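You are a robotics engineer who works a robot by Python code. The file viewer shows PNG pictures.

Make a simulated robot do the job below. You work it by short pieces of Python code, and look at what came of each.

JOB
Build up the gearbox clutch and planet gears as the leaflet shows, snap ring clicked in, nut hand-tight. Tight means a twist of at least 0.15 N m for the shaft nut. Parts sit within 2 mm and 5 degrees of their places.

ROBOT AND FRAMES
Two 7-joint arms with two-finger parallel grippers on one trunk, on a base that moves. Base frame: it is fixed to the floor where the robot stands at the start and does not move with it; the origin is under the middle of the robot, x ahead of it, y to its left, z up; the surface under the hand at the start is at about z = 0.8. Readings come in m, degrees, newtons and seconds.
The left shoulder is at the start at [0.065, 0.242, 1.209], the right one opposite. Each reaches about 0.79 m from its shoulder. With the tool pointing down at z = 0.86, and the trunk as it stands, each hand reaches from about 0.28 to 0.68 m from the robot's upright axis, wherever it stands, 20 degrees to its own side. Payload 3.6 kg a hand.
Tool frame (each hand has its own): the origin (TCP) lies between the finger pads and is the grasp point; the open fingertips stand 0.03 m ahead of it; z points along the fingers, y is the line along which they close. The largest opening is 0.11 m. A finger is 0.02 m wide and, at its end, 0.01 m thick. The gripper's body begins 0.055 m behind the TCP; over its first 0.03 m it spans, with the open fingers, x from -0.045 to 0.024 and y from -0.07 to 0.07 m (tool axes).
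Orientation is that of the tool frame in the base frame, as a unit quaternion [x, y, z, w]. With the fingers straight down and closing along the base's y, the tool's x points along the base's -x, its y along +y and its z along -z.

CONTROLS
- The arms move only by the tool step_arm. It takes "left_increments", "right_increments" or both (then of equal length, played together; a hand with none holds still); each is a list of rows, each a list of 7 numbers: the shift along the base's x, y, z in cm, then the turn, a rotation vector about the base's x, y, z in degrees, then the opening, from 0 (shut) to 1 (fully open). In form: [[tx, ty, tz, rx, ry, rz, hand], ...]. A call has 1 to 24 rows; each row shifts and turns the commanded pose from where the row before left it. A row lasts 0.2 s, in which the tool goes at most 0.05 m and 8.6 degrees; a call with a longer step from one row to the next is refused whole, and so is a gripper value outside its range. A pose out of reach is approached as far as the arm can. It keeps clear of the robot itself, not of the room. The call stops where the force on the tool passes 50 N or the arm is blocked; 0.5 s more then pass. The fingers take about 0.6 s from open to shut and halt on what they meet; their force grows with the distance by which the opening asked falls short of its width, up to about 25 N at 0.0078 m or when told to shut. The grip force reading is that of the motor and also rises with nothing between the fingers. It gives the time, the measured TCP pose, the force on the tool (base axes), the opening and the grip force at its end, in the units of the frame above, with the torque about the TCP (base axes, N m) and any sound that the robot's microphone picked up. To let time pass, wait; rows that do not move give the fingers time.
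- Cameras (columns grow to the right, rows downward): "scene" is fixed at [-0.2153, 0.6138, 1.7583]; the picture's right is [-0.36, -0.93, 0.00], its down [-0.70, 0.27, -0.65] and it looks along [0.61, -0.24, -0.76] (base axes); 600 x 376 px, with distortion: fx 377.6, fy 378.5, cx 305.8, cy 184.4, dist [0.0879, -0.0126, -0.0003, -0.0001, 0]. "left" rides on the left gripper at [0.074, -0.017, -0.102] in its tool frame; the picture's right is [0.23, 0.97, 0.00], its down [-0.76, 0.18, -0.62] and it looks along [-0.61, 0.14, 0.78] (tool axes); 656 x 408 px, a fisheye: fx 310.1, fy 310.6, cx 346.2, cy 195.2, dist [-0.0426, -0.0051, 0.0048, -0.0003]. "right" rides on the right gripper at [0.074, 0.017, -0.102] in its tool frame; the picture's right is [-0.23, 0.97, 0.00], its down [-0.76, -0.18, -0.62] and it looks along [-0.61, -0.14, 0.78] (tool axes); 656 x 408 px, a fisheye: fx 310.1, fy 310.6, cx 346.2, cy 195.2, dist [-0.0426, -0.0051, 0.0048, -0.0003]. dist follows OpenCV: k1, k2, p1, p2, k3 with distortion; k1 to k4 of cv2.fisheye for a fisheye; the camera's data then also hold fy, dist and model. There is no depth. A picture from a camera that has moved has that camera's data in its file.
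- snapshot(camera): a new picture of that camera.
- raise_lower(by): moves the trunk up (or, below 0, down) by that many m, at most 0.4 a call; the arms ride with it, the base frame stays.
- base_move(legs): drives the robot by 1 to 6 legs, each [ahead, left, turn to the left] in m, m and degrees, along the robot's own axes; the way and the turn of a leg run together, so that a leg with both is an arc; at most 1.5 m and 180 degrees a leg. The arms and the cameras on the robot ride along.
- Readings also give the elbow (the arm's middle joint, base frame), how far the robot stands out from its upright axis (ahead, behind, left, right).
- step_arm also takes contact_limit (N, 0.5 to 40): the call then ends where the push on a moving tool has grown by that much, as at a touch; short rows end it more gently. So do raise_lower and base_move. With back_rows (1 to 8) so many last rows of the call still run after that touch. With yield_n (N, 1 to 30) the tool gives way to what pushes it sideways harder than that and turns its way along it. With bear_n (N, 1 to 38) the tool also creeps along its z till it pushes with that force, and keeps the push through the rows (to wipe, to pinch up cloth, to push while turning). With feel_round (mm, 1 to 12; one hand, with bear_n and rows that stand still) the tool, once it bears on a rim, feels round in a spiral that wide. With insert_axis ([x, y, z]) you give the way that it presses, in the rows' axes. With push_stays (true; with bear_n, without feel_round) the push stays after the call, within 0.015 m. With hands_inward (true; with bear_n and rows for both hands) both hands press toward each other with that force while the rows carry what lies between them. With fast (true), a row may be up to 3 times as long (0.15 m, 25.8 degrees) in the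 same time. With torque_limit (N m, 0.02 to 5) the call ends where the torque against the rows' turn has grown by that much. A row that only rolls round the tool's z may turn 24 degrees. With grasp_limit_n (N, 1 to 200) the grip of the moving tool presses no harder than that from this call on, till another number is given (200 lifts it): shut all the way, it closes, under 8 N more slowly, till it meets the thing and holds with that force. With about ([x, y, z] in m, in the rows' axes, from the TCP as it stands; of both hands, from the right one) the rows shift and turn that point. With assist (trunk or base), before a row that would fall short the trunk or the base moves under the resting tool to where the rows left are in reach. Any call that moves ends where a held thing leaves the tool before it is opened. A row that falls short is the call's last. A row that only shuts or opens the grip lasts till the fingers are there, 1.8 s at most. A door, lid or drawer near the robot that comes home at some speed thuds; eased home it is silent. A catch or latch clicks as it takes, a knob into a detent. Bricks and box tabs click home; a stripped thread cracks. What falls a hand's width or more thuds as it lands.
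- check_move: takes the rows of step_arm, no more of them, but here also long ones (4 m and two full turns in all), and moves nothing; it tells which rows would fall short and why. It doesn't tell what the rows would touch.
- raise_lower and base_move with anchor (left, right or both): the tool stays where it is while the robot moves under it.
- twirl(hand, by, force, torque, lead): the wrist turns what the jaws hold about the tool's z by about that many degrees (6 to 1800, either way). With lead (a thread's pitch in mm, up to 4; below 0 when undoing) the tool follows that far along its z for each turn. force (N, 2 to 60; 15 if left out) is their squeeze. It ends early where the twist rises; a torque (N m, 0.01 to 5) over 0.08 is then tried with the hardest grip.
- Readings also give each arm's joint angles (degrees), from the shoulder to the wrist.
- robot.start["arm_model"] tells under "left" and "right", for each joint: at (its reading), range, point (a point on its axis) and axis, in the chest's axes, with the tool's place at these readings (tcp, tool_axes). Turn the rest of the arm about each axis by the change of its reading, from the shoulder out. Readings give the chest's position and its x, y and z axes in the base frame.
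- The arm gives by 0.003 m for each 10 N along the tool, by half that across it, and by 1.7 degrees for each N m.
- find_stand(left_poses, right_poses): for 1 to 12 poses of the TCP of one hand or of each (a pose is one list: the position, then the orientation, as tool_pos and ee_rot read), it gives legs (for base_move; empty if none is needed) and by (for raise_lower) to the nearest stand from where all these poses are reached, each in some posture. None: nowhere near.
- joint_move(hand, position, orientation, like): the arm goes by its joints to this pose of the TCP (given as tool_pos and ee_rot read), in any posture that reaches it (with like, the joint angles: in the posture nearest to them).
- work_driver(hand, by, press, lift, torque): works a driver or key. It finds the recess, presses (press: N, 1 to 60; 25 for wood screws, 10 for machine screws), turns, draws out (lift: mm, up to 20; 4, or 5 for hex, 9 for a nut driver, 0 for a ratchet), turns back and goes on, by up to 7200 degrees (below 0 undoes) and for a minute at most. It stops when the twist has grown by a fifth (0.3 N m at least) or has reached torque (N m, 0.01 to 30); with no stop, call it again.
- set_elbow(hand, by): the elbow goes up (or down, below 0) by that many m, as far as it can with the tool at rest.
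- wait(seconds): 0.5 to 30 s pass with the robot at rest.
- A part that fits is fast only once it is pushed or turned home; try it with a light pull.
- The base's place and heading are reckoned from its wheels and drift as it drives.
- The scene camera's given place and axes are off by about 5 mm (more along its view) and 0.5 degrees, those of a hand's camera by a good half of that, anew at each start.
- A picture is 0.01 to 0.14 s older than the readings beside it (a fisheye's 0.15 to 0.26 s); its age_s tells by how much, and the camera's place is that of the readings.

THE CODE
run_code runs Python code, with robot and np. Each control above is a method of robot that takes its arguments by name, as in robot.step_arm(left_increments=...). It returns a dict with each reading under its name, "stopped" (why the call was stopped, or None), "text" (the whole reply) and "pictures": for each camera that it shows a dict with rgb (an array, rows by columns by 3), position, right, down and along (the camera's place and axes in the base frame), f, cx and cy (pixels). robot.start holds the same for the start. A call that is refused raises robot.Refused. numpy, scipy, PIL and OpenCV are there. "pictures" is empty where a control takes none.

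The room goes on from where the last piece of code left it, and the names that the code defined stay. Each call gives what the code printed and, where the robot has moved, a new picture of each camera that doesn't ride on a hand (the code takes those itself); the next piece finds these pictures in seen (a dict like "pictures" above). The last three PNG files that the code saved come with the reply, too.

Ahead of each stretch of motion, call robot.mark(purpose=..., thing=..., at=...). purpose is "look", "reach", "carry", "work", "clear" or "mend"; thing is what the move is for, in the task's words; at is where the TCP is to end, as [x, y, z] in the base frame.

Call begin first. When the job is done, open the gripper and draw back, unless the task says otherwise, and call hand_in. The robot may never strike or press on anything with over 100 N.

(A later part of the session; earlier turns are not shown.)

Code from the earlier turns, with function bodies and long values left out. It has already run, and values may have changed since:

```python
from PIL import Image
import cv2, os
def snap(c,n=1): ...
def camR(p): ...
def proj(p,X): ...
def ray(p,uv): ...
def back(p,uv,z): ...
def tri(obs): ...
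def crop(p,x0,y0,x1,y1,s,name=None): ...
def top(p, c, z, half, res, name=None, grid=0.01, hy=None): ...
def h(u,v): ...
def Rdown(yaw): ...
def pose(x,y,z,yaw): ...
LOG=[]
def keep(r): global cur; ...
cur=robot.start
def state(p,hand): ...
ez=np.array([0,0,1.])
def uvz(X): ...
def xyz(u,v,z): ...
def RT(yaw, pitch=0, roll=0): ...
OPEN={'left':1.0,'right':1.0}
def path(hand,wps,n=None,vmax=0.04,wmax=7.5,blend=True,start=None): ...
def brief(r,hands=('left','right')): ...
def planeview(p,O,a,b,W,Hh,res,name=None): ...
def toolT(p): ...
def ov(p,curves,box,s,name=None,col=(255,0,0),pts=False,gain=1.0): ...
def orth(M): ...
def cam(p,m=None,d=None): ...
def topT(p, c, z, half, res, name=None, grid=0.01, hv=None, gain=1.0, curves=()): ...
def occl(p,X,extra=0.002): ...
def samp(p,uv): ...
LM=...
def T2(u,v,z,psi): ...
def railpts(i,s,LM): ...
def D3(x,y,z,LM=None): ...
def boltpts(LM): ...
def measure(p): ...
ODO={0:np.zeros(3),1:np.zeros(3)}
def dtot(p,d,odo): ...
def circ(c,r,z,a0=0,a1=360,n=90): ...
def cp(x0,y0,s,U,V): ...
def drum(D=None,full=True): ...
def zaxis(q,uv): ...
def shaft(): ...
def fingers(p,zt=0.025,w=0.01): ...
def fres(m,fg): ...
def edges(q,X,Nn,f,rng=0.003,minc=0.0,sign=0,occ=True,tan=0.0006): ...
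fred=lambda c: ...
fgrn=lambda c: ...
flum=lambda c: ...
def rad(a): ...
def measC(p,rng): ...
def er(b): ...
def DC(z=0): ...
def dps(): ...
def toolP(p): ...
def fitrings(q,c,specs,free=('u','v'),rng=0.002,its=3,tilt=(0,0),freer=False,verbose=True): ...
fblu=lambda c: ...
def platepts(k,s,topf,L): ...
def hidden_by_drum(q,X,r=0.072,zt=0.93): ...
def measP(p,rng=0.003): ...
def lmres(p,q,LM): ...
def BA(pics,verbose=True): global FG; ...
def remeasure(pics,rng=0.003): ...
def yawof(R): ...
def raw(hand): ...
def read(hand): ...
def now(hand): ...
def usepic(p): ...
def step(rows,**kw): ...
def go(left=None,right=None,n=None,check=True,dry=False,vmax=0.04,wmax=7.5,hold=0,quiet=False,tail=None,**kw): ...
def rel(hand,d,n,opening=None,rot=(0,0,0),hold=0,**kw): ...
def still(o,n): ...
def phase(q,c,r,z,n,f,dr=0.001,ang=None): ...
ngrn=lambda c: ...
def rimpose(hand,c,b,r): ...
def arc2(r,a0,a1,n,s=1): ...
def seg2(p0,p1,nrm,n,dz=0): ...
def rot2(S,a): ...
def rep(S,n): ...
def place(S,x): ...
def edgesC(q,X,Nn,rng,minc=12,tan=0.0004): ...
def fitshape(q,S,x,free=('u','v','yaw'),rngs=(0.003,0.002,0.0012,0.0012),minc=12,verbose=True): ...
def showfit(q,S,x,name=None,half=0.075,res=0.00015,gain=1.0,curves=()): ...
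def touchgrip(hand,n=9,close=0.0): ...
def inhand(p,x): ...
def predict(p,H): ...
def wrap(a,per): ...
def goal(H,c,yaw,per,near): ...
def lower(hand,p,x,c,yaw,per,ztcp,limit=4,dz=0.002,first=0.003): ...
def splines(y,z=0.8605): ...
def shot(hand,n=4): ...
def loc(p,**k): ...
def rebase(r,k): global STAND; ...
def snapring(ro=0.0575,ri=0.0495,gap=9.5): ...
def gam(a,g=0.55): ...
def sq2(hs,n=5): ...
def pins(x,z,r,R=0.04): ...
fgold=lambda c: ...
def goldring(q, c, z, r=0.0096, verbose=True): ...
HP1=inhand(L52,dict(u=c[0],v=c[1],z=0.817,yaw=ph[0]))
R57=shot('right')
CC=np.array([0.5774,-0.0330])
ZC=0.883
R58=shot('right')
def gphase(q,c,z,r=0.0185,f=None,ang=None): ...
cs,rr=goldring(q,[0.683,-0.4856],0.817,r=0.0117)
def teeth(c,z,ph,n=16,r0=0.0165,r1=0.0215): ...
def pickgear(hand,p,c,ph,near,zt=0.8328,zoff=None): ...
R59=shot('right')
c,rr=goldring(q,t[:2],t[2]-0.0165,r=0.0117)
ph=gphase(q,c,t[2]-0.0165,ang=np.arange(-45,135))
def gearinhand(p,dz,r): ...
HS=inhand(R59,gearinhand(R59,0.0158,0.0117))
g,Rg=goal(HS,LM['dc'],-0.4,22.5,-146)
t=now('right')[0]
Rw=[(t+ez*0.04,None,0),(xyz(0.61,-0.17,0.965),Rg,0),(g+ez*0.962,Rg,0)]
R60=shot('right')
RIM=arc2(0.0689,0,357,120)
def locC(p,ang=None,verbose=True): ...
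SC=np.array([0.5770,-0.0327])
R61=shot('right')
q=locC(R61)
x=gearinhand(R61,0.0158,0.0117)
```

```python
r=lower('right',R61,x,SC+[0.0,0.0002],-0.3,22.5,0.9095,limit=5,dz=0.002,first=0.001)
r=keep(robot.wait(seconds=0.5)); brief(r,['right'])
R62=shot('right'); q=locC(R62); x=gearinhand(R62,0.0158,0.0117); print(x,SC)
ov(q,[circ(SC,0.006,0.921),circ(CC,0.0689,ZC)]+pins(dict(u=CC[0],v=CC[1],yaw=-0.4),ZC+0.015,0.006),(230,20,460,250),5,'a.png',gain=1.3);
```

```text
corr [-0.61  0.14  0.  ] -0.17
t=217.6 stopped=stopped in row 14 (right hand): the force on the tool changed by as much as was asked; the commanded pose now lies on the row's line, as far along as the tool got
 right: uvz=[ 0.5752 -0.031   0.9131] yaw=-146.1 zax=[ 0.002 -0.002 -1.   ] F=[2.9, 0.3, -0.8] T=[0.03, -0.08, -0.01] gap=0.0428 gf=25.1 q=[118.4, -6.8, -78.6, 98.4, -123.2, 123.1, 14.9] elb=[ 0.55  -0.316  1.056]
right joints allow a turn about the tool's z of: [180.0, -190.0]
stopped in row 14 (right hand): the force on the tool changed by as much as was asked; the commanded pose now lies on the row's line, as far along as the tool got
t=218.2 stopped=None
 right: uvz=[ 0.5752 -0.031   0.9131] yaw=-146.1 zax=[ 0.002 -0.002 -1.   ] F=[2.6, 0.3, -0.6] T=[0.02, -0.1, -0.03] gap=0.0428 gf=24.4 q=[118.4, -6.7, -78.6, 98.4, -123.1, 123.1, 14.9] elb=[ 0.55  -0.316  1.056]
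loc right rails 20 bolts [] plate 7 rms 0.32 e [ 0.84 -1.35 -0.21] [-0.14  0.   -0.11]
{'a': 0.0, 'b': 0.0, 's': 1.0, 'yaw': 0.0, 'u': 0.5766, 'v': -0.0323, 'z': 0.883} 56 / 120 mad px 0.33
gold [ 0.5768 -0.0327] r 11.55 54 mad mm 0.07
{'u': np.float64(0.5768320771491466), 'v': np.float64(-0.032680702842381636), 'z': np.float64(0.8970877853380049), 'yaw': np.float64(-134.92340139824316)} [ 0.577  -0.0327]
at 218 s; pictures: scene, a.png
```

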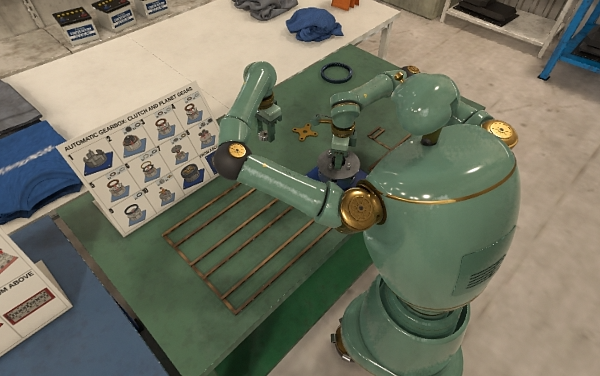

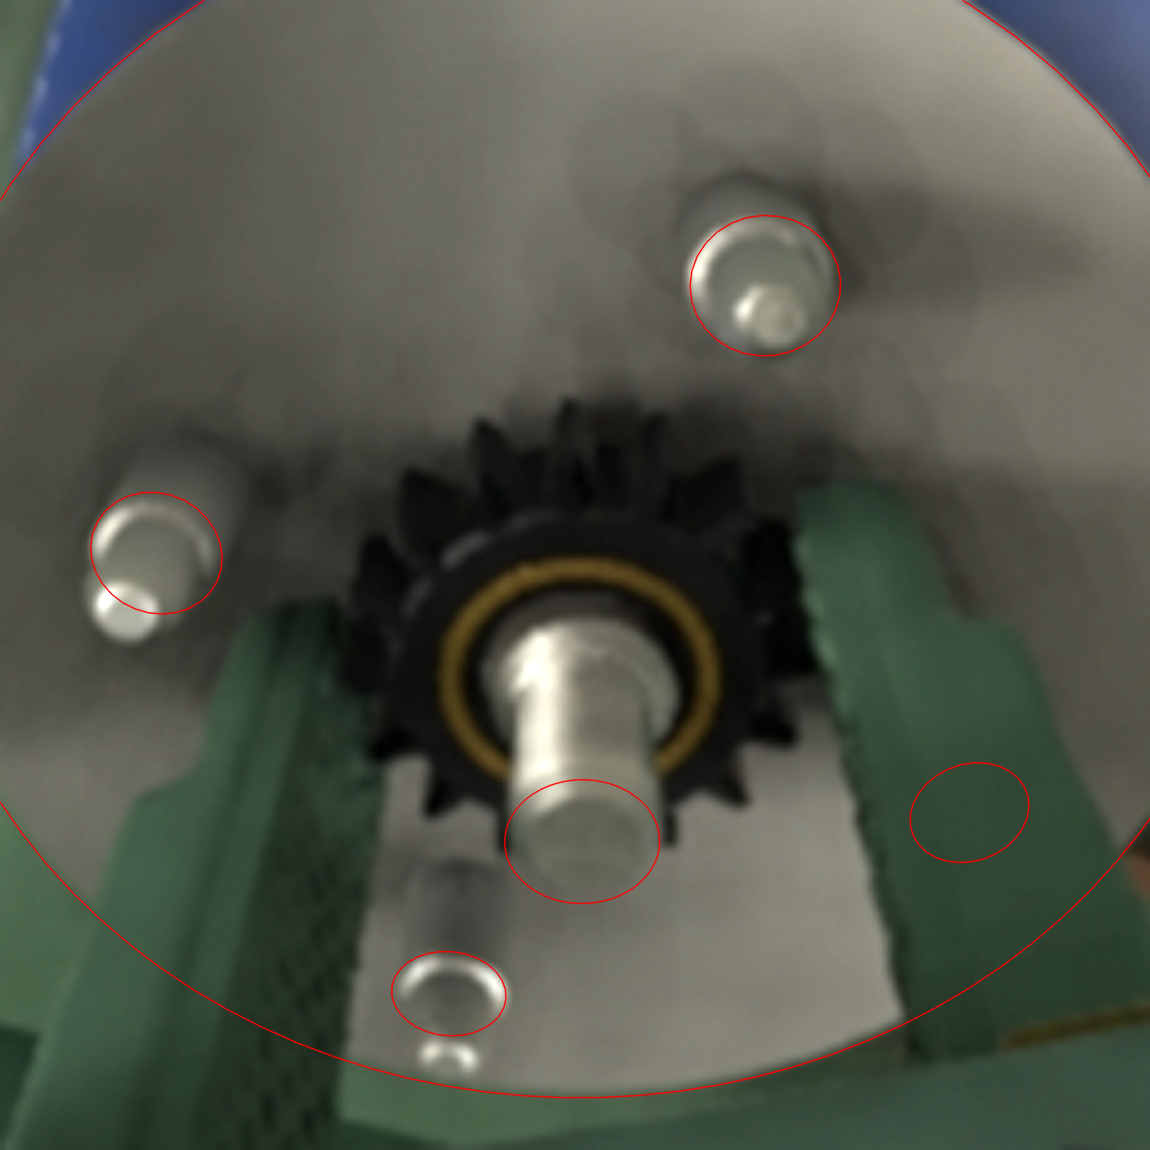

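```python
usepic(R62); t,R=now('right')
robot.mark(purpose='clear',thing='sun gear',at=list(map(float,t*[1,1,0]+ez*0.965)))
r=step({'right':[[0.04,0,-0.03,0,0,0,0],[0,0,0,0,0,0,0.46],[0,0,0.3,0,0,0,0.46],[0,0,1.2,0,0,0,0.46],[0,0,1.8,0,0,0,0.48],[0,0,1.9,0,0,0,0.5]]}); brief(r,['right'])
CY=-0.1
def pin(b): return CC+0.04*np.array([np.cos(np.radians(b+CY)),np.sin(np.radians(b+CY))])
gl,Rl=goal(HP1,pin(90),CY+11.25,22.5,-90); print(yawof(Rl))
robot.mark(purpose='carry',thing='planet gear 1 (left hand); right hand reaches for planet gear 2',at=list(map(float,gl+ez*0.913)))
Rw=[(xyz(0.65,-0.16,0.965),RT(-158),0.55),(xyz(0.755,-0.27,0.91),RT(-168),0.58),(xyz(0.765,-0.28,0.885),RT(-170),0.58)]
tl=now('left')[0]
Lw=[(tl+xyz(-0.01,0,0),None,0),(xyz(0.68,0.07,0.962),Rl,0),(gl+ez*0.956,Rl,0)]
Rr=path('right',Rw,10); Lr=still(0,3)+path('left',Lw,9); Rr+=still(0.58,len(Lr)-len(Rr)+2); Lr+=still(0,2)
print(robot.check_move(left_increments=Lr,right_increments=Rr)['text'])
```

```text
t=220.0 stopped=None
 right: uvz=[ 0.5756 -0.0316  0.9658] yaw=-146.3 zax=[ 0.    -0.002 -1.   ] F=[0.3, 0.3, 0.3] T=[0.04, 0.01, 0.02] gap=0.0557 gf=0.0 q=[125.4, -7.1, -75.3, 93.9, -118.7, 126.7, 11.0] elb=[ 0.545 -0.312  1.092]
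right joints allow a turn about the tool's z of: [180.0, -180.0]
-89.93039960931645
every row is in reach
at 220 s; pictures: scene
```

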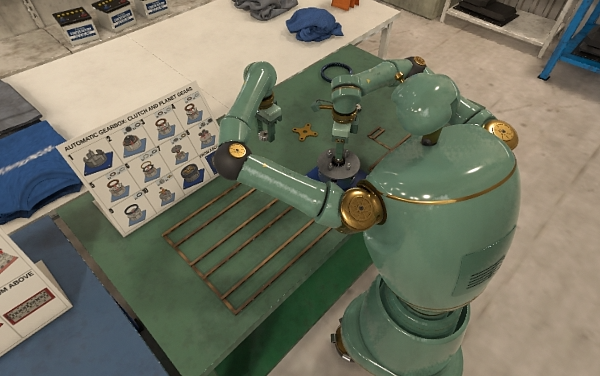

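```python
r=step({'left':Lr,'right':Rr}); brief(r)
L63=shot('left'); ql=locC(L63); R63=shot('right'); qr=loc(R63,loose=1,rng=0.003)
xl=gearinhand(L63,0.0161,0.00975); print(xl,pin(90))
cs,rr=goldring(ql,SC,0.897,r=0.0116); print(gphase(ql,cs,0.897))
ov(ql,[circ(SC,0.006,0.921),circ(CC,0.0689,ZC)]+pins(dict(u=CC[0],v=CC[1],yaw=CY),ZC+0.015,0.006)+teeth(SC,0.897,CY),(230,20,460,250),5,'a.png',gain=1.3);
Image.fromarray(cv2.resize(R63['rgb'],None,fx=2,fy=2,interpolation=cv2.INTER_CUBIC)).save('r.png')
topT(qr,[0.765,-0.28],0.817,0.04,0.0001,'b.png');
```

```text
t=222.8 stopped=None
 left: uvz=[0.5762 0.0078 0.955 ] yaw=-90.0 zax=[ 0.008  0.005 -1.   ] F=[0.5, 0.3, -1.8] T=[-0.02, -0.02, 0.02] gap=0.0426 gf=25.0 q=[151.3, 41.1, -101.6, 132.8, 153.7, -99.0, 41.6] elb=[0.603 0.293 1.171]
 right: uvz=[ 0.7632 -0.2786  0.885 ] yaw=-170.1 zax=[-0.002  0.002 -1.   ] F=[0.5, 0.8, -0.6] T=[0.0, 0.02, 0.0] gap=0.0639 gf=0.1 q=[117.4, 16.3, -89.1, 70.0, -123.5, 117.0, -10.2] elb=[ 0.522 -0.434  1.044]
left joints allow a turn about the tool's z of: [240.0, -140.0]
right joints allow a turn about the tool's z of: [200.0, -160.0]
loc left rails 14 bolts [0, 3] plate 25 rms 0.39 e [-0.48  0.19  0.83] [ 0.14 -0.1  -0.29]
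{'a': 0.0, 'b': 0.0, 's': 1.0, 'yaw': 0.0, 'u': 0.5772, 'v': -0.0326, 'z': 0.883} 58 / 120 mad px 0.22
loc right rails 0 bolts [1] plate 9 rms 0.61 e [-0.21 -0.38 -0.05] [-0.11  0.02  0.02]
gold [0.577 0.007] r 9.73 60 mad mm 0.03
{'u': np.float64(0.5770266432128685), 'v': np.float64(0.007038152318315239), 'z': np.float64(0.9405302933715433), 'yaw': np.float64(-78.97950709222977)} [0.57746981 0.00699994]
gold [ 0.5777 -0.0331] r 12.32 27 mad mm 0.33
(np.float64(10.914878675965012), np.float64(0.09656875403546591))
at 223 s; pictures: scene, a.png, r.png, b.png
```

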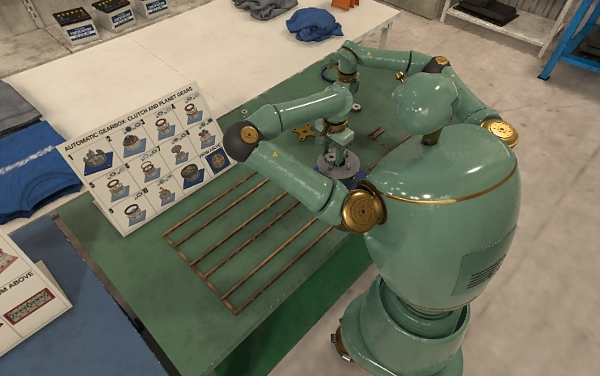

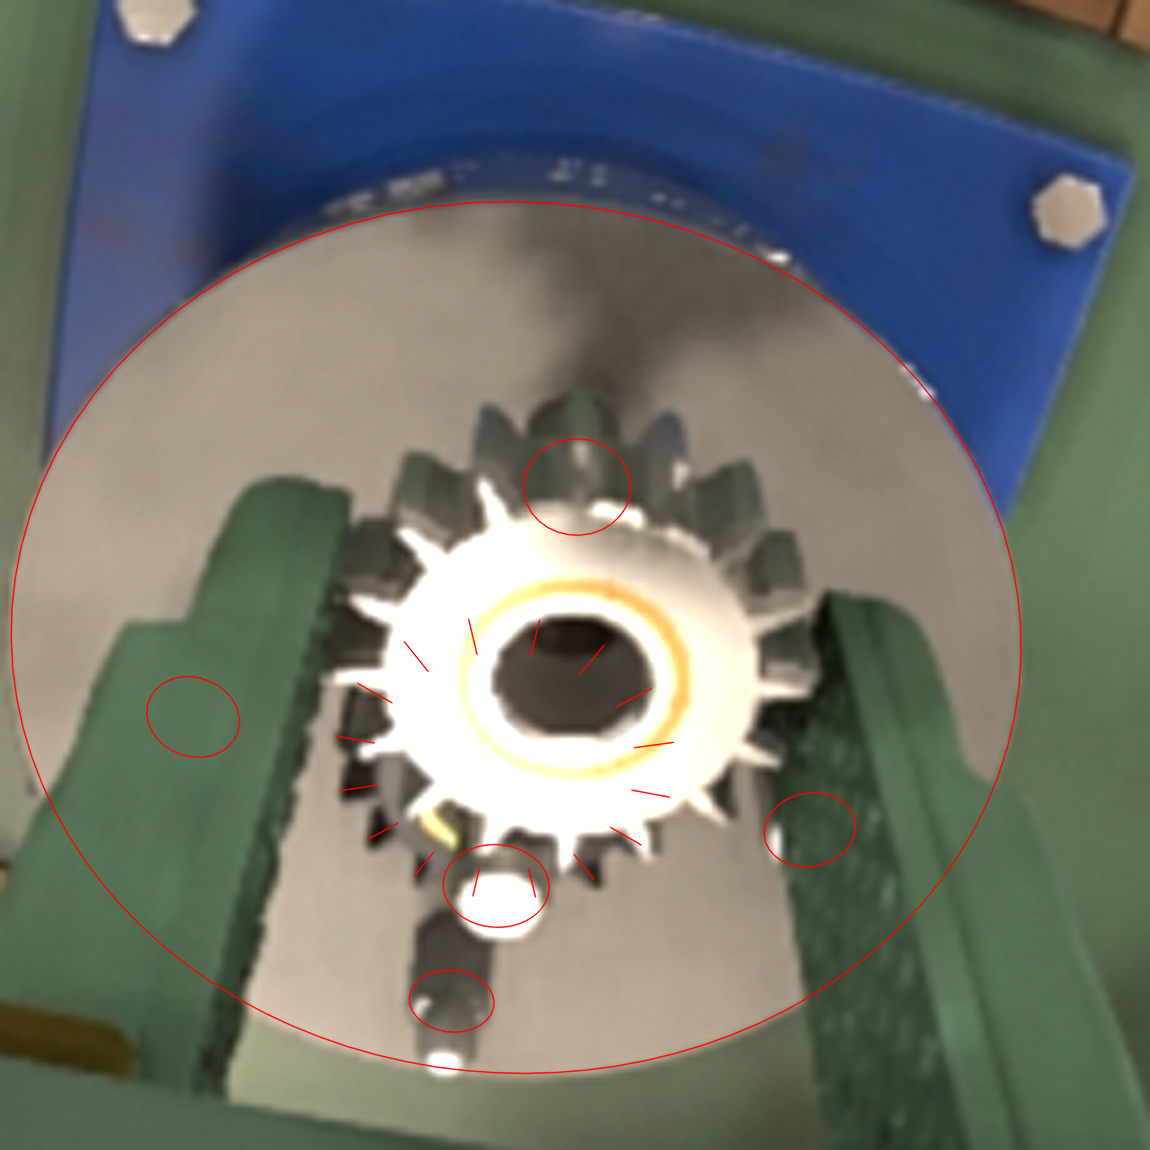

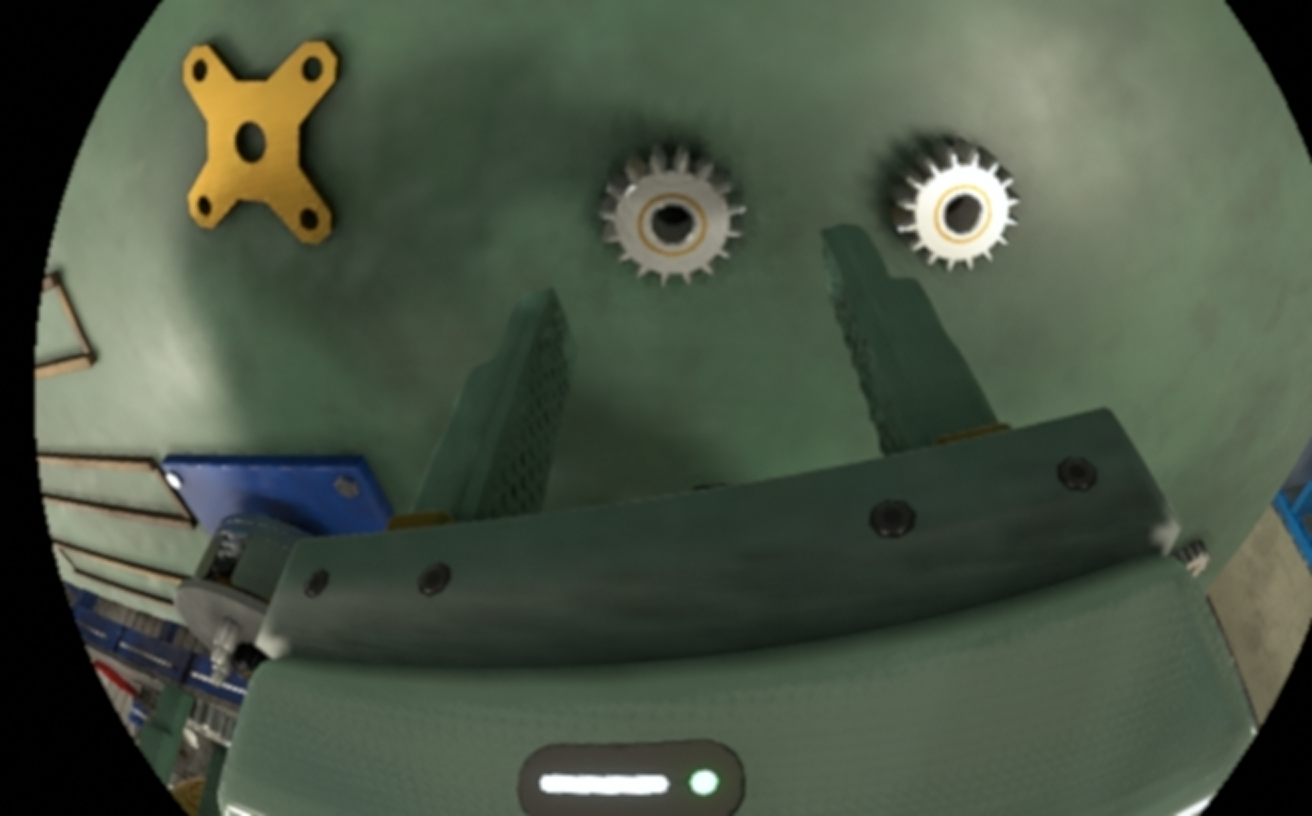

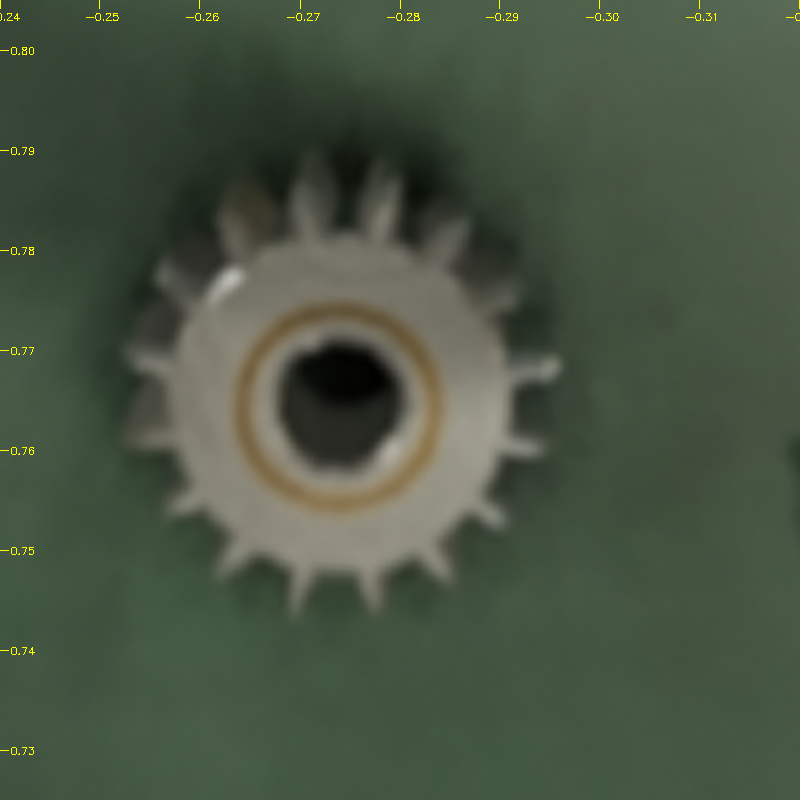

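```python
def rimS(q,ang=None):
    o=uvz(q['position']); S=RIM.copy(); vis=((o[:2]-CC-S[:,:2])*S[:,2:4]).sum(1)>0.004; S[vis,4]=-0.0065; return S
def locC(p,verbose=True,usez=True):
    q=loc(p,loose=1,rng=0.003); x=fitshape(q,rimS(q),dict(u=CC[0],v=CC[1],z=ZC,yaw=0),free=('u','v','z') if usez else ('u','v'),rngs=(0.002,0.0012,0.001),verbose=verbose)
    p['d'][:3]-=xyz(x['u']-CC[0],x['v']-CC[1],x['z']-ZC); return cam(p)
for p in (R57,R61,R62,L63):
    q=locC(p); print(' tool z corr vs raw',round((toolP(p)[0][2]-p['raw'][0][2])*1e3,2))
ql=q; xl=gearinhand(L63,0.0161,0.00975); print(xl,pin(90))
ov(ql,[circ(SC,0.006,0.921),circ(CC,0.0689,ZC)]+pins(dict(u=CC[0],v=CC[1],yaw=CY),ZC+0.015,0.006)+teeth(SC,0.897,CY),(230,20,460,250),5,'a.png',gain=1.0);
p2,rr=goldring(qr,[0.7645,-0.274],0.817,r=0.00975); ph2=phase(qr,p2,0.019,0.817,16,flum); print(ph2,phase(qr,p2,0.019,0.817,16,flum,ang=np.arange(90,270)))
p3,rr=goldring(qr,uvz(back(qr,np.array([[481.,106.]]),0.817))[:2],0.817,r=0.00975); ph3=phase(qr,p3,0.019,0.817,16,flum); print(ph3)
```

```text
loc right rails 50 bolts [0] plate 8 rms 0.28 e [-0.25 -0.17  0.04] [ 0.01  0.03 -0.24]
{'a': 0.0, 'b': 0.0, 's': 1.0, 'yaw': 0.0, 'u': 0.5773, 'v': -0.033, 'z': 0.8829} 81 / 120 mad px 0.09
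 tool z corr vs raw -0.69
loc right rails 21 bolts [1] plate 8 rms 0.25 e [-0.05  0.07 -0.12] [0.07 0.08 0.16]
{'a': 0.0, 'b': 0.0, 's': 1.0, 'yaw': 0.0, 'u': 0.5767, 'v': -0.0327, 'z': 0.8831} 74 / 120 mad px 0.16
 tool z corr vs raw 0.19
loc right rails 20 bolts [] plate 7 rms 0.32 e [ 0.84 -1.35 -0.21] [-0.14  0.   -0.11]
{'a': 0.0, 'b': 0.0, 's': 1.0, 'yaw': 0.0, 'u': 0.5767, 'v': -0.0323, 'z': 0.8822} 55 / 120 mad px 0.14
 tool z corr vs raw 0.63
loc left rails 14 bolts [0, 3] plate 25 rms 0.39 e [-0.48  0.19  0.83] [ 0.14 -0.1  -0.29]
{'a': 0.0, 'b': 0.0, 's': 1.0, 'yaw': 0.0, 'u': 0.5773, 'v': -0.0332, 'z': 0.8835} 59 / 120 mad px 0.25
 tool z corr vs raw 1.14
gold [0.577  0.0075] r 9.73 60 mad mm 0.03
{'u': np.float64(0.5769502259194316), 'v': np.float64(0.007546085155365786), 'z': np.float64(0.9400410907582503), 'yaw': np.float64(-78.97950709222977)} [0.57746981 0.00699994]
gold [ 0.7643 -0.2739] r 9.6 60 mad mm 0.04
(np.float64(10.0430782351483), np.float64(2.5375594400285055)) (np.float64(9.934296192167611), np.float64(2.7971747844730754))
gold [ 0.7666 -0.3659] r 9.62 60 mad mm 0.05
(np.float64(-6.116393934626315), np.float64(2.8469460286763657))
at 223 s; pictures: a.png
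```

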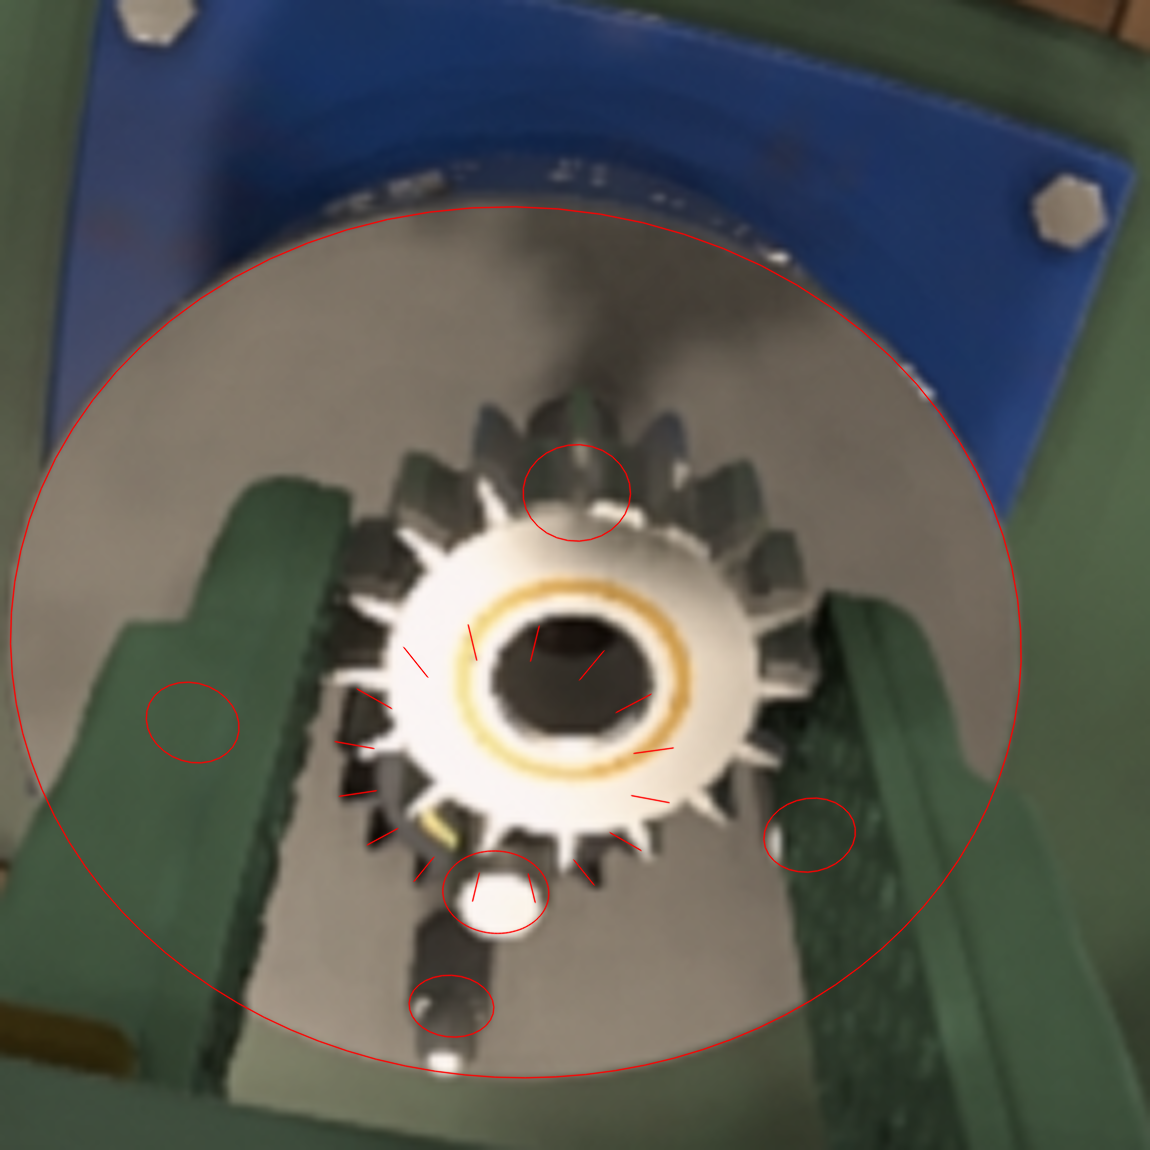

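```python
def gearrows(hand,p,c,ph,near,zt=0.8328):
    usepic(p); y=near+wrap(ph+11.25-near,22.5); t=now(hand)[0]; dz=t[2]-read(hand)[0][2]; print('yaw',y,'dz',dz)
    return path(hand,[(xyz(*c,0.858+dz),RT(y),0.55),(xyz(*c,zt+dz),RT(y),0.49)],vmax=0.012)+still(0.47,1)+still(0,4)
def downrows(hand,p,x,c,yaw,per,ztcp,n,first=0.003):
    usepic(p); t,R=now(hand); y=yawof(R)+wrap(yaw-x['yaw'],per); H=inhand(p,x); Rg=RT(y); g=xyz(c[0],c[1],0)-Rg.apply(H['c'])*[1,1,0]
    dr=np.degrees((Rg*R.inv()).as_rotvec()); print('corr',(uvz(g-t)[:2]*1e3).round(2),dr.round(2)); o=OPEN[hand]
    return [list(np.r_[(g-t)[:2]*100,-first*100,dr,o])]+[[0,0,-(t[2]-first-ztcp)/n*100,0,0,0,o]]*n
Rr=gearrows('right',R63,p2,ph2[0],-175)
Lr=downrows('left',L63,xl,pin(90),CY+11.25,22.5,0.9305,5); Lr+=still(0,len(Rr)-len(Lr))
r=step({'left':Lr,'right':Rr}); brief(r)
L64=shot('left'); ql=locC(L64); xl=gearinhand(L64,0.0161,0.00975); print(xl,pin(90))
ov(ql,[circ(SC,0.005,0.9225),circ(CC,0.0689,ZC),circ(pin(90),0.003,0.909)]+pins(dict(u=CC[0],v=CC[1],yaw=CY),ZC+0.015,0.006)[1:]+teeth(SC,0.897,CY),(270,90,410,230),8,'a.png',gain=1.0);
R64=shot('right'); x=gearinhand(R64,0.0158,0.00975); HP2=inhand(R64,x); print(HP2,x,phase(cam(R64),[x['u'],x['v']],0.019,x['z'],16,flum),wrap(x['yaw'],22.5))
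```

```text
yaw -181.2069217648517 dz -5.037348342695758e-05
corr [ 0.58 -0.49] [-0.27  0.09  0.13]
t=225.7 stopped=None
 left: uvz=[0.5767 0.0075 0.9313] yaw=-90.0 zax=[ 0.    -0.004 -1.   ] F=[-0.1, -0.2, -0.9] T=[-0.05, -0.01, -0.02] gap=0.0426 gf=24.5 q=[148.2, 41.6, -102.4, 134.9, 148.8, -96.5, 42.1] elb=[0.615 0.294 1.157]
 right: uvz=[ 0.7647 -0.2732  0.8329] yaw=178.7 zax=[-0.003  0.003 -1.   ] F=[1.4, -0.3, -0.7] T=[0.0, -0.02, 0.02] gap=0.0432 gf=25.2 q=[110.7, 16.2, -86.9, 71.7, -128.1, 114.2, 4.0] elb=[ 0.527 -0.437  1.009]
left joints allow a turn about the tool's z of: [250.0, -150.0]
right joints allow a turn about the tool's z of: [180.0, -180.0]
loc left rails 13 bolts [0, 3] plate 26 rms 0.44 e [-0.37  0.08  0.89] [-0.09  0.16 -0.11]
{'a': 0.0, 'b': 0.0, 's': 1.0, 'yaw': 0.0, 'u': 0.5769, 'v': -0.0331, 'z': 0.8831} 50 / 120 mad px 0.2
gold [0.5775 0.0073] r 9.75 60 mad mm 0.03
{'u': np.float64(0.5775121115940817), 'v': np.float64(0.007275337989129673), 'z': np.float64(0.9153826052435714), 'yaw': np.float64(-78.93974149323665)} [0.57746981 0.00699994]
gold [ 0.7642 -0.2733] r 9.63 60 mad mm 0.02
{'c': array([-0.00014576, -0.0004558 ,  0.01580036]), 'dy': np.float64(11.25)} {'u': np.float64(0.7642215316723244), 'v': np.float64(-0.27325910159736233), 'z': np.float64(0.8169797012132584), 'yaw': np.float64(190.02713475988796)} (np.float64(10.373088888719755), np.float64(1.343419830155187)) 10.027134759887957
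at 226 s; pictures: scene, a.png
```

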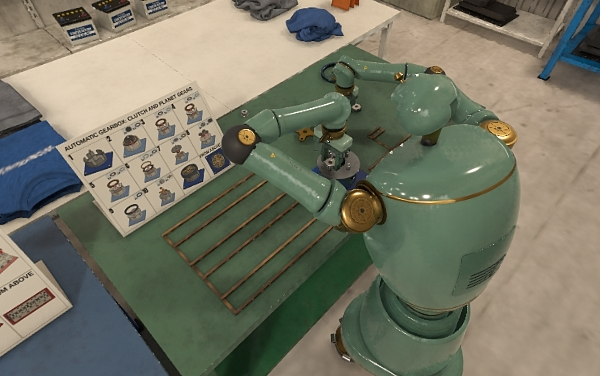

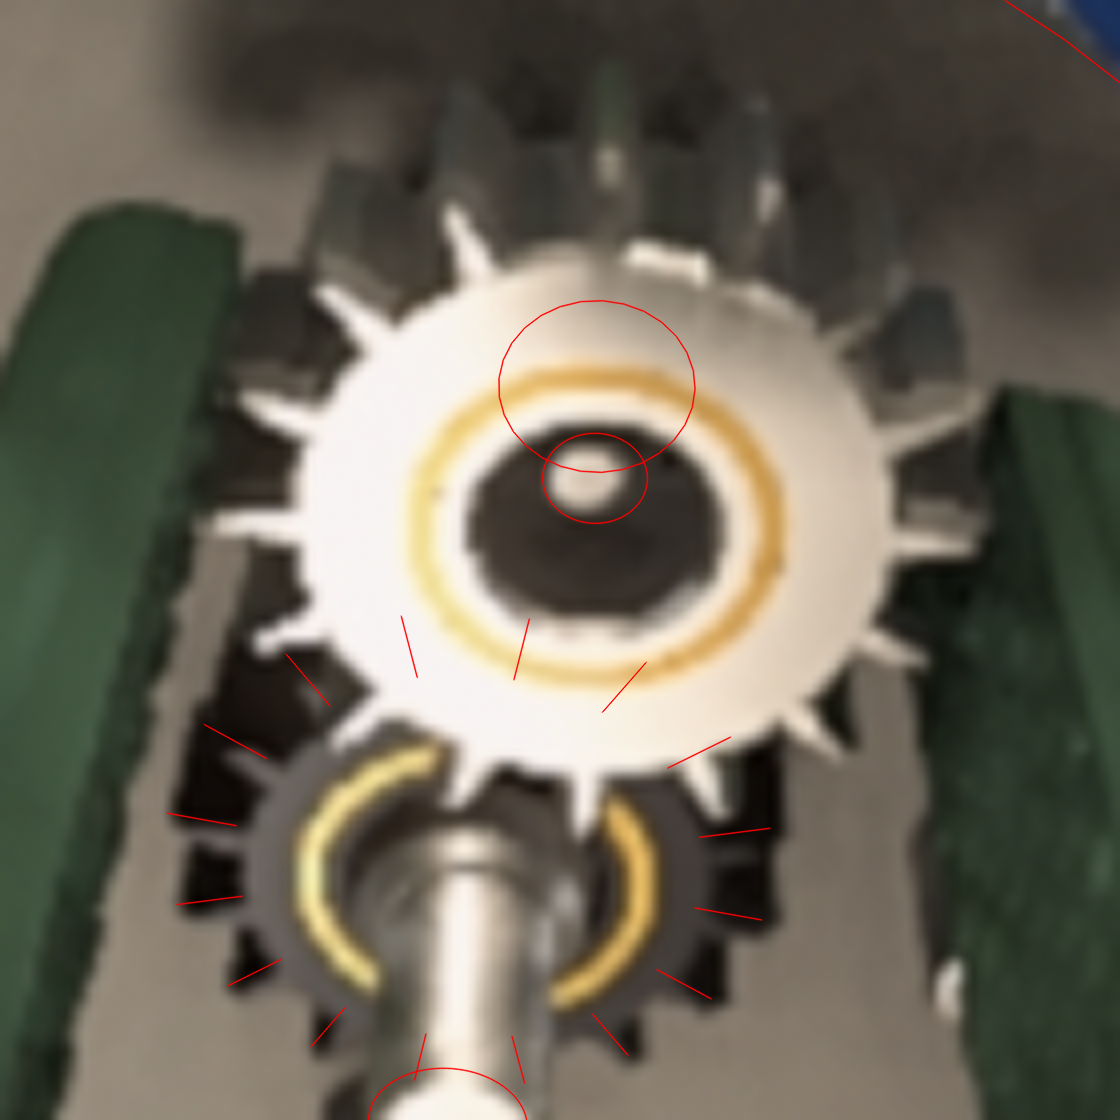

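```python
CY=0.2
robot.mark(purpose='carry',thing='planet gear 1',at=list(map(float,xyz(*pin(90),0.913))))
r=step({'left':downrows('left',L64,xl,pin(90),CY+11.25,22.5,0.9095,12,first=0.0005)},contact_limit=5); brief(r,['left'])
r=keep(robot.wait(seconds=0.5)); brief(r,['left'])
L65=shot('left'); ql=locC(L65); xl=gearinhand(L65,0.0161,0.00975); print(xl,pin(90))
ov(ql,[circ(SC,0.005,0.9225),circ(CC,0.0689,ZC),circ(pin(90),0.003,0.909)]+teeth(SC,0.897,CY),(270,90,410,250),7,'a.png',gain=1.0);
```

```text
corr [-0.29 -0.32] [ 0.2  -0.07  0.39]
t=228.7 stopped=stopped in row 12 (left hand): the force on the tool changed by as much as was asked; the commanded pose now lies on the row's line, as far along as the tool got
 left: uvz=[0.5765 0.0078 0.9149] yaw=-89.5 zax=[ 0.004  0.005 -1.   ] F=[0.1, -1.5, -0.1] T=[-0.02, 0.0, 0.0] gap=0.0426 gf=24.6 q=[146.1, 41.1, -103.5, 136.4, 144.7, -94.7, 43.6] elb=[0.621 0.293 1.148]
left joints allow a turn about the tool's z of: [250.0, -150.0]
stopped in row 12 (left hand): the force on the tool changed by as much as was asked; the commanded pose now lies on the row's line, as far along as the tool got
t=229.2 stopped=None
 left: uvz=[0.5765 0.0078 0.9149] yaw=-89.5 zax=[ 0.007  0.004 -1.   ] F=[0.2, -2.5, -0.4] T=[0.0, -0.03, 0.04] gap=0.0426 gf=24.6 q=[146.1, 41.1, -103.5, 136.4, 144.7, -94.7, 43.6] elb=[0.621 0.293 1.148]
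loc left rails 14 bolts [0, 3] plate 26 rms 0.34 e [-0.35 -0.67 -0.15] [-0.25  0.15 -0.24]
{'a': 0.0, 'b': 0.0, 's': 1.0, 'yaw': 0.0, 'u': 0.5769, 'v': -0.0327, 'z': 0.8837} 46 / 120 mad px 0.16
gold [0.577  0.0068] r 9.72 60 mad mm 0.04
{'u': np.float64(0.5770018707751297), 'v': np.float64(0.006794868406037407), 'z': np.float64(0.8979198881855436), 'yaw': np.float64(-78.46264494697337)} [0.57726037 0.00699976]
at 229 s; pictures: scene, a.png
```

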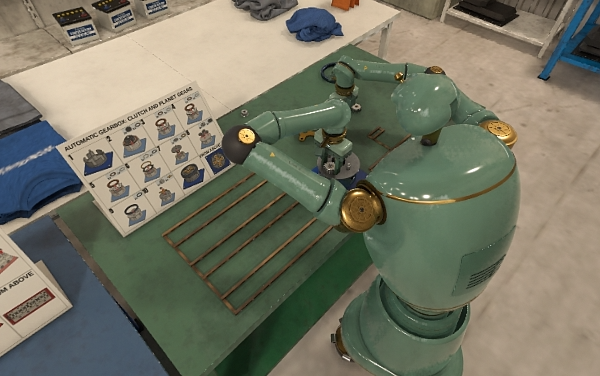

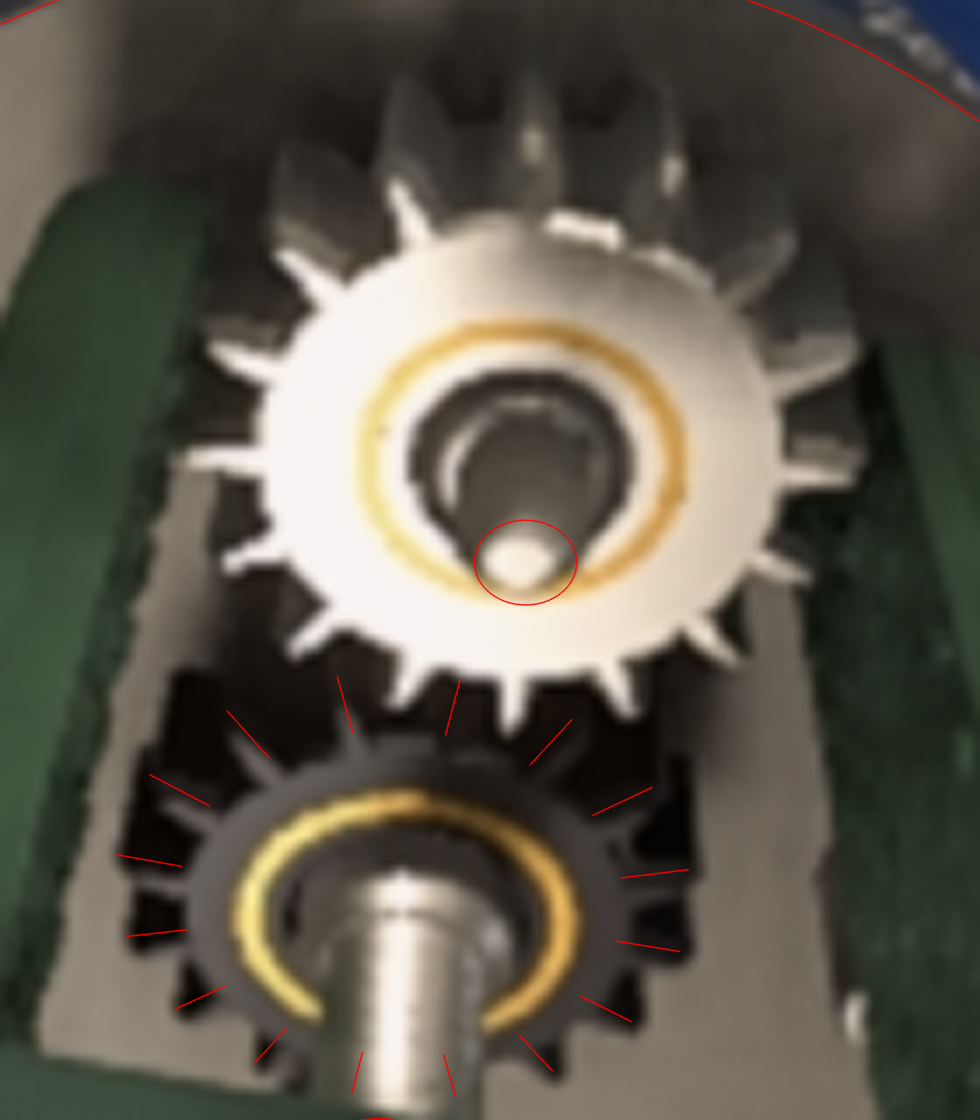

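```python
usepic(L65); t,R=now('left')
robot.mark(purpose='clear',thing='planet gear 1',at=list(map(float,t*[1,1,0]+ez*0.965)))
rel_=lambda d:[list(np.r_[d[0],d[1],-0.12,0,0,0,0]),[0,0,0,0,0,0,0.45],[0,0,0.3,0,0,0,0.45],[0,0,1.2,0,0,0,0.45],[0,0,1.8,0,0,0,0.45],[0,0,1.9,0,0,0,0.45]]
Lr=rel_((0,-0.03))+still(0.45,2)
Rr=path('right',[(now('right')[0]+ez*0.05,None,0),(xyz(0.74,-0.26,0.93),None,0)],len(Lr)-1)+still(0,1)
r=step({'left':Lr,'right':Rr}); brief(r)
L66=shot('left'); ql=locC(L66)
for z in (0.896,0.897,0.898,0.899):
    print(z,goldring(ql,SC,z,r=0.0117,verbose=False),goldring(ql,pin(90),z,r=0.00975,verbose=False))
c1,_=goldring(ql,pin(90),0.897,r=0.00975); print(phase(ql,c1,0.019,0.897,16,flum))
topT(ql,CC+[0,0.018],0.897,0.05,0.0001,'a.png',curves=teeth(SC,0.897,CY)+teeth(pin(90),0.897,CY+11.25));
```

```text
t=231.6 stopped=None
 left: uvz=[0.5761 0.009  0.9645] yaw=-89.5 zax=[ 0.001  0.003 -1.   ] F=[-0.6, -0.1, 0.1] T=[0.03, 0.05, -0.02] gap=0.0497 gf=0.1 q=[152.8, 41.2, -101.2, 131.7, 156.2, -100.4, 41.7] elb=[0.604 0.297 1.172]
 right: uvz=[ 0.7396 -0.2585  0.9299] yaw=178.7 zax=[-0.003  0.003 -1.   ] F=[0.4, -0.4, -0.9] T=[-0.04, 0.02, 0.01] gap=0.0432 gf=25.2 q=[122.0, 16.7, -86.4, 75.4, -123.7, 123.8, 2.9] elb=[ 0.519 -0.437  1.07 ]
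left joints allow a turn about the tool's z of: [240.0, -140.0]
right joints allow a turn about the tool's z of: [190.0, -180.0]
loc left rails 14 bolts [0, 3] plate 25 rms 0.31 e [-0.16  0.25  0.02] [ 0.01  0.06 -0.07]
{'a': 0.0, 'b': 0.0, 's': 1.0, 'yaw': 0.0, 'u': 0.5771, 'v': -0.0332, 'z': 0.8834} 68 / 120 mad px 0.25
0.896 (array([ 0.57783907, -0.03490636]), np.float64(0.011135155522536475)) (array([0.57702091, 0.00605008]), np.float64(0.009771301037532274))
0.897 (array([ 0.57751024, -0.03461308]), np.float64(0.011406232700878437)) (array([0.57692819, 0.00647169]), np.float64(0.009713460097542188))
0.898 (array([ 0.57725037, -0.03420161]), np.float64(0.011599319098784191)) (array([0.57683548, 0.00689329]), np.float64(0.009655616805756368))
0.899 (array([ 0.57735585, -0.03325863]), np.float64(0.011246152356267004)) (array([0.57674275, 0.00731491]), np.float64(0.009597758809207874))
gold [0.5769 0.0065] r 9.71 60 mad mm 0.04
(np.float64(11.22358479446601), np.float64(2.2435885779650526))
at 232 s; pictures: scene, a.png
```

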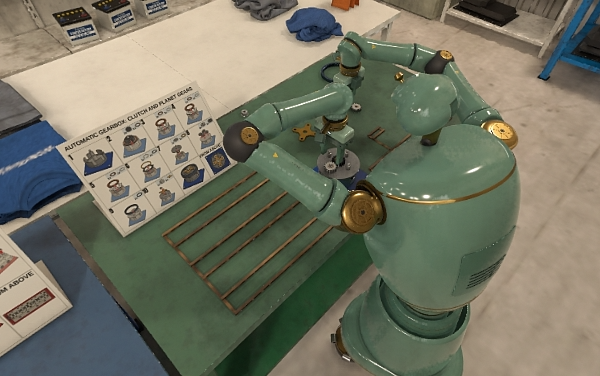

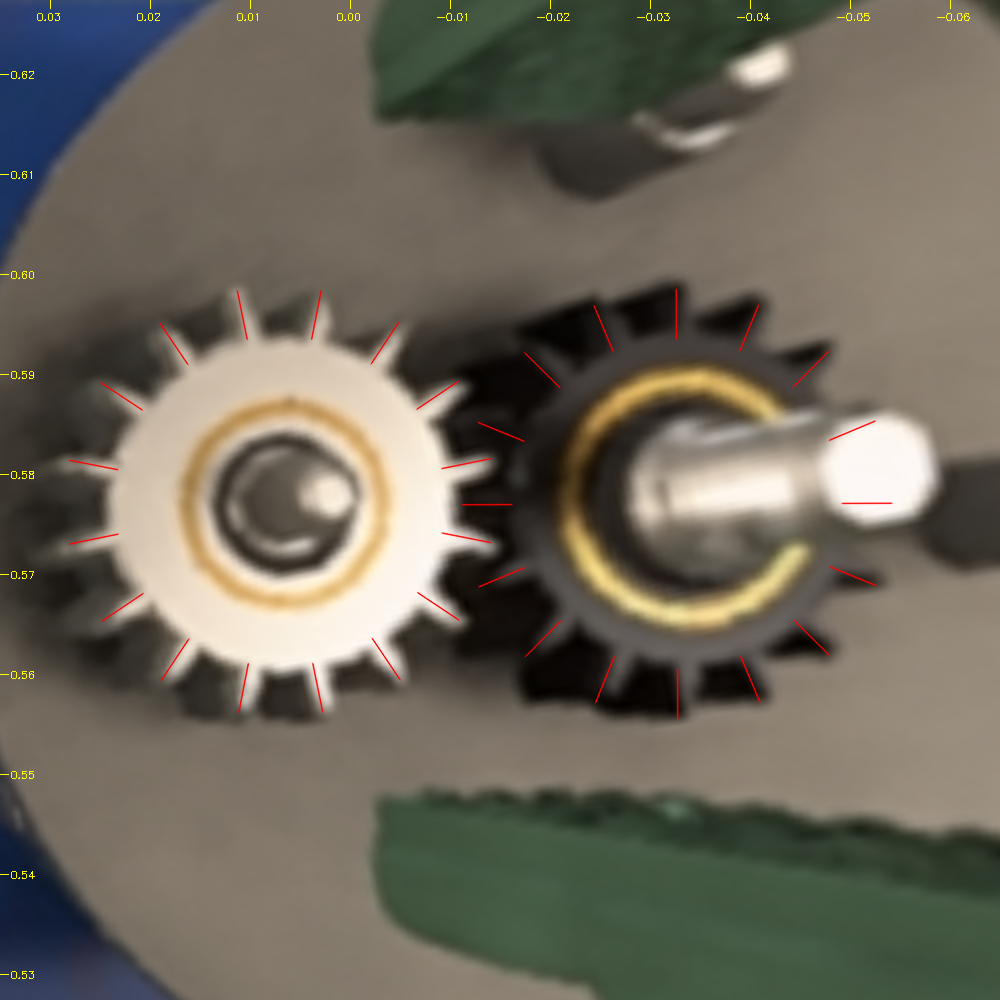

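```python
last=None
for e in LOG:
    k=e.get('robot x, y, heading')
    if k is not None and (last is None or np.abs(np.array(k)-last).max()>0.02):
        last=np.array(k); print(e['time'],k,uvz(np.r_[k[:2],0])[:2].round(3),round(k[2]-25.3,1),e.get('stands out'),e.get('trunk travel'))
print(cur['text'])
print(ODO)
def pose(X,R): return list(map(float,np.r_[X,R.as_quat()]))
for hd,yaw in (('left',-90),('left',-140),('right',-90),('right',-140)):
    print(hd,yaw,robot.find_stand(**{hd+'_poses':[pose(xyz(1.047,-0.04,0.84),RT(yaw)),pose(xyz(1.047,-0.04,0.88),RT(yaw))]})['text'])
```

```text
3.2 [0.1636, 0.0498, 25.1] [ 0.169 -0.025] -0.2 [0.471, 0.323, 0.606, 0.325] None
101.3 [0.1665, 0.0461, 50.2] [ 0.17  -0.029] 24.9 [0.673, 0.306, 0.475, 0.513] None
101.8 [0.1665, 0.0462, 50.1] [ 0.17  -0.029] 24.8 [0.673, 0.306, 0.476, 0.513] None
179.1 [0.1673, 0.045, 10.0] [ 0.17  -0.031] -15.3 [0.588, 0.328, 0.502, 0.515] None
time: 231.6
left_tool_pos: [0.517, 0.2543, 0.9645]
left_ee_rot: [0.531, 0.847, 0.001, -0.001]
left_contact_force: [-0.6, -0.1, 0.1]
left_wrist_torque: [0.03, 0.05, -0.02]
left_finger_gap: 0.0497
left_finger_force: 0.1
left_joint angles: [152.8, 41.2, -101.2, 131.7, 156.2, -100.4, 41.7]
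left_elbow: [0.419, 0.5265, 1.1718]
right_tool_pos: [0.7791, 0.0824, 0.9299]
right_ee_rot: [0.978, 0.208, -0.002, -0.001]
right_contact_force: [0.4, -0.4, -0.9]
right_wrist_torque: [-0.04, 0.02, 0.01]
right_finger_gap: 0.0432
right_finger_force: 25.2
right_joint angles: [122.0, 16.7, -86.4, 75.4, -123.7, 123.8, 2.9]
right_elbow: [0.6558, -0.1734, 1.07]
left joints allow a turn about the tool's z of: [240.0, -140.0]
right joints allow a turn about the tool's z of: [190.0, -180.0]
trunk travel left (down, up): [-0.124, 0.639]
robot x, y, heading: [0.1673, 0.045, 10.0]
stands out: [0.713, 0.328, 0.492, 0.37]
chest position: [0.2901, 0.0678, 1.0115]
chest axes: [[0.9231, 0.1665, -0.3467], [-0.1775, 0.9841, -0.0001], [0.3412, 0.0616, 0.938]]
{0: array([-0.0018476 ,  0.0005312 , -0.00160677]), 1: array([0., 0., 0.]), 2: array([0., 0., 0.]), 3: array([0., 0., 0.])}
left -90 legs: None
by: None
left -140 legs: None
by: None
right -90 legs: None
by: None
right -140 legs: None
by: None
at 232 s; pictures: scene
```

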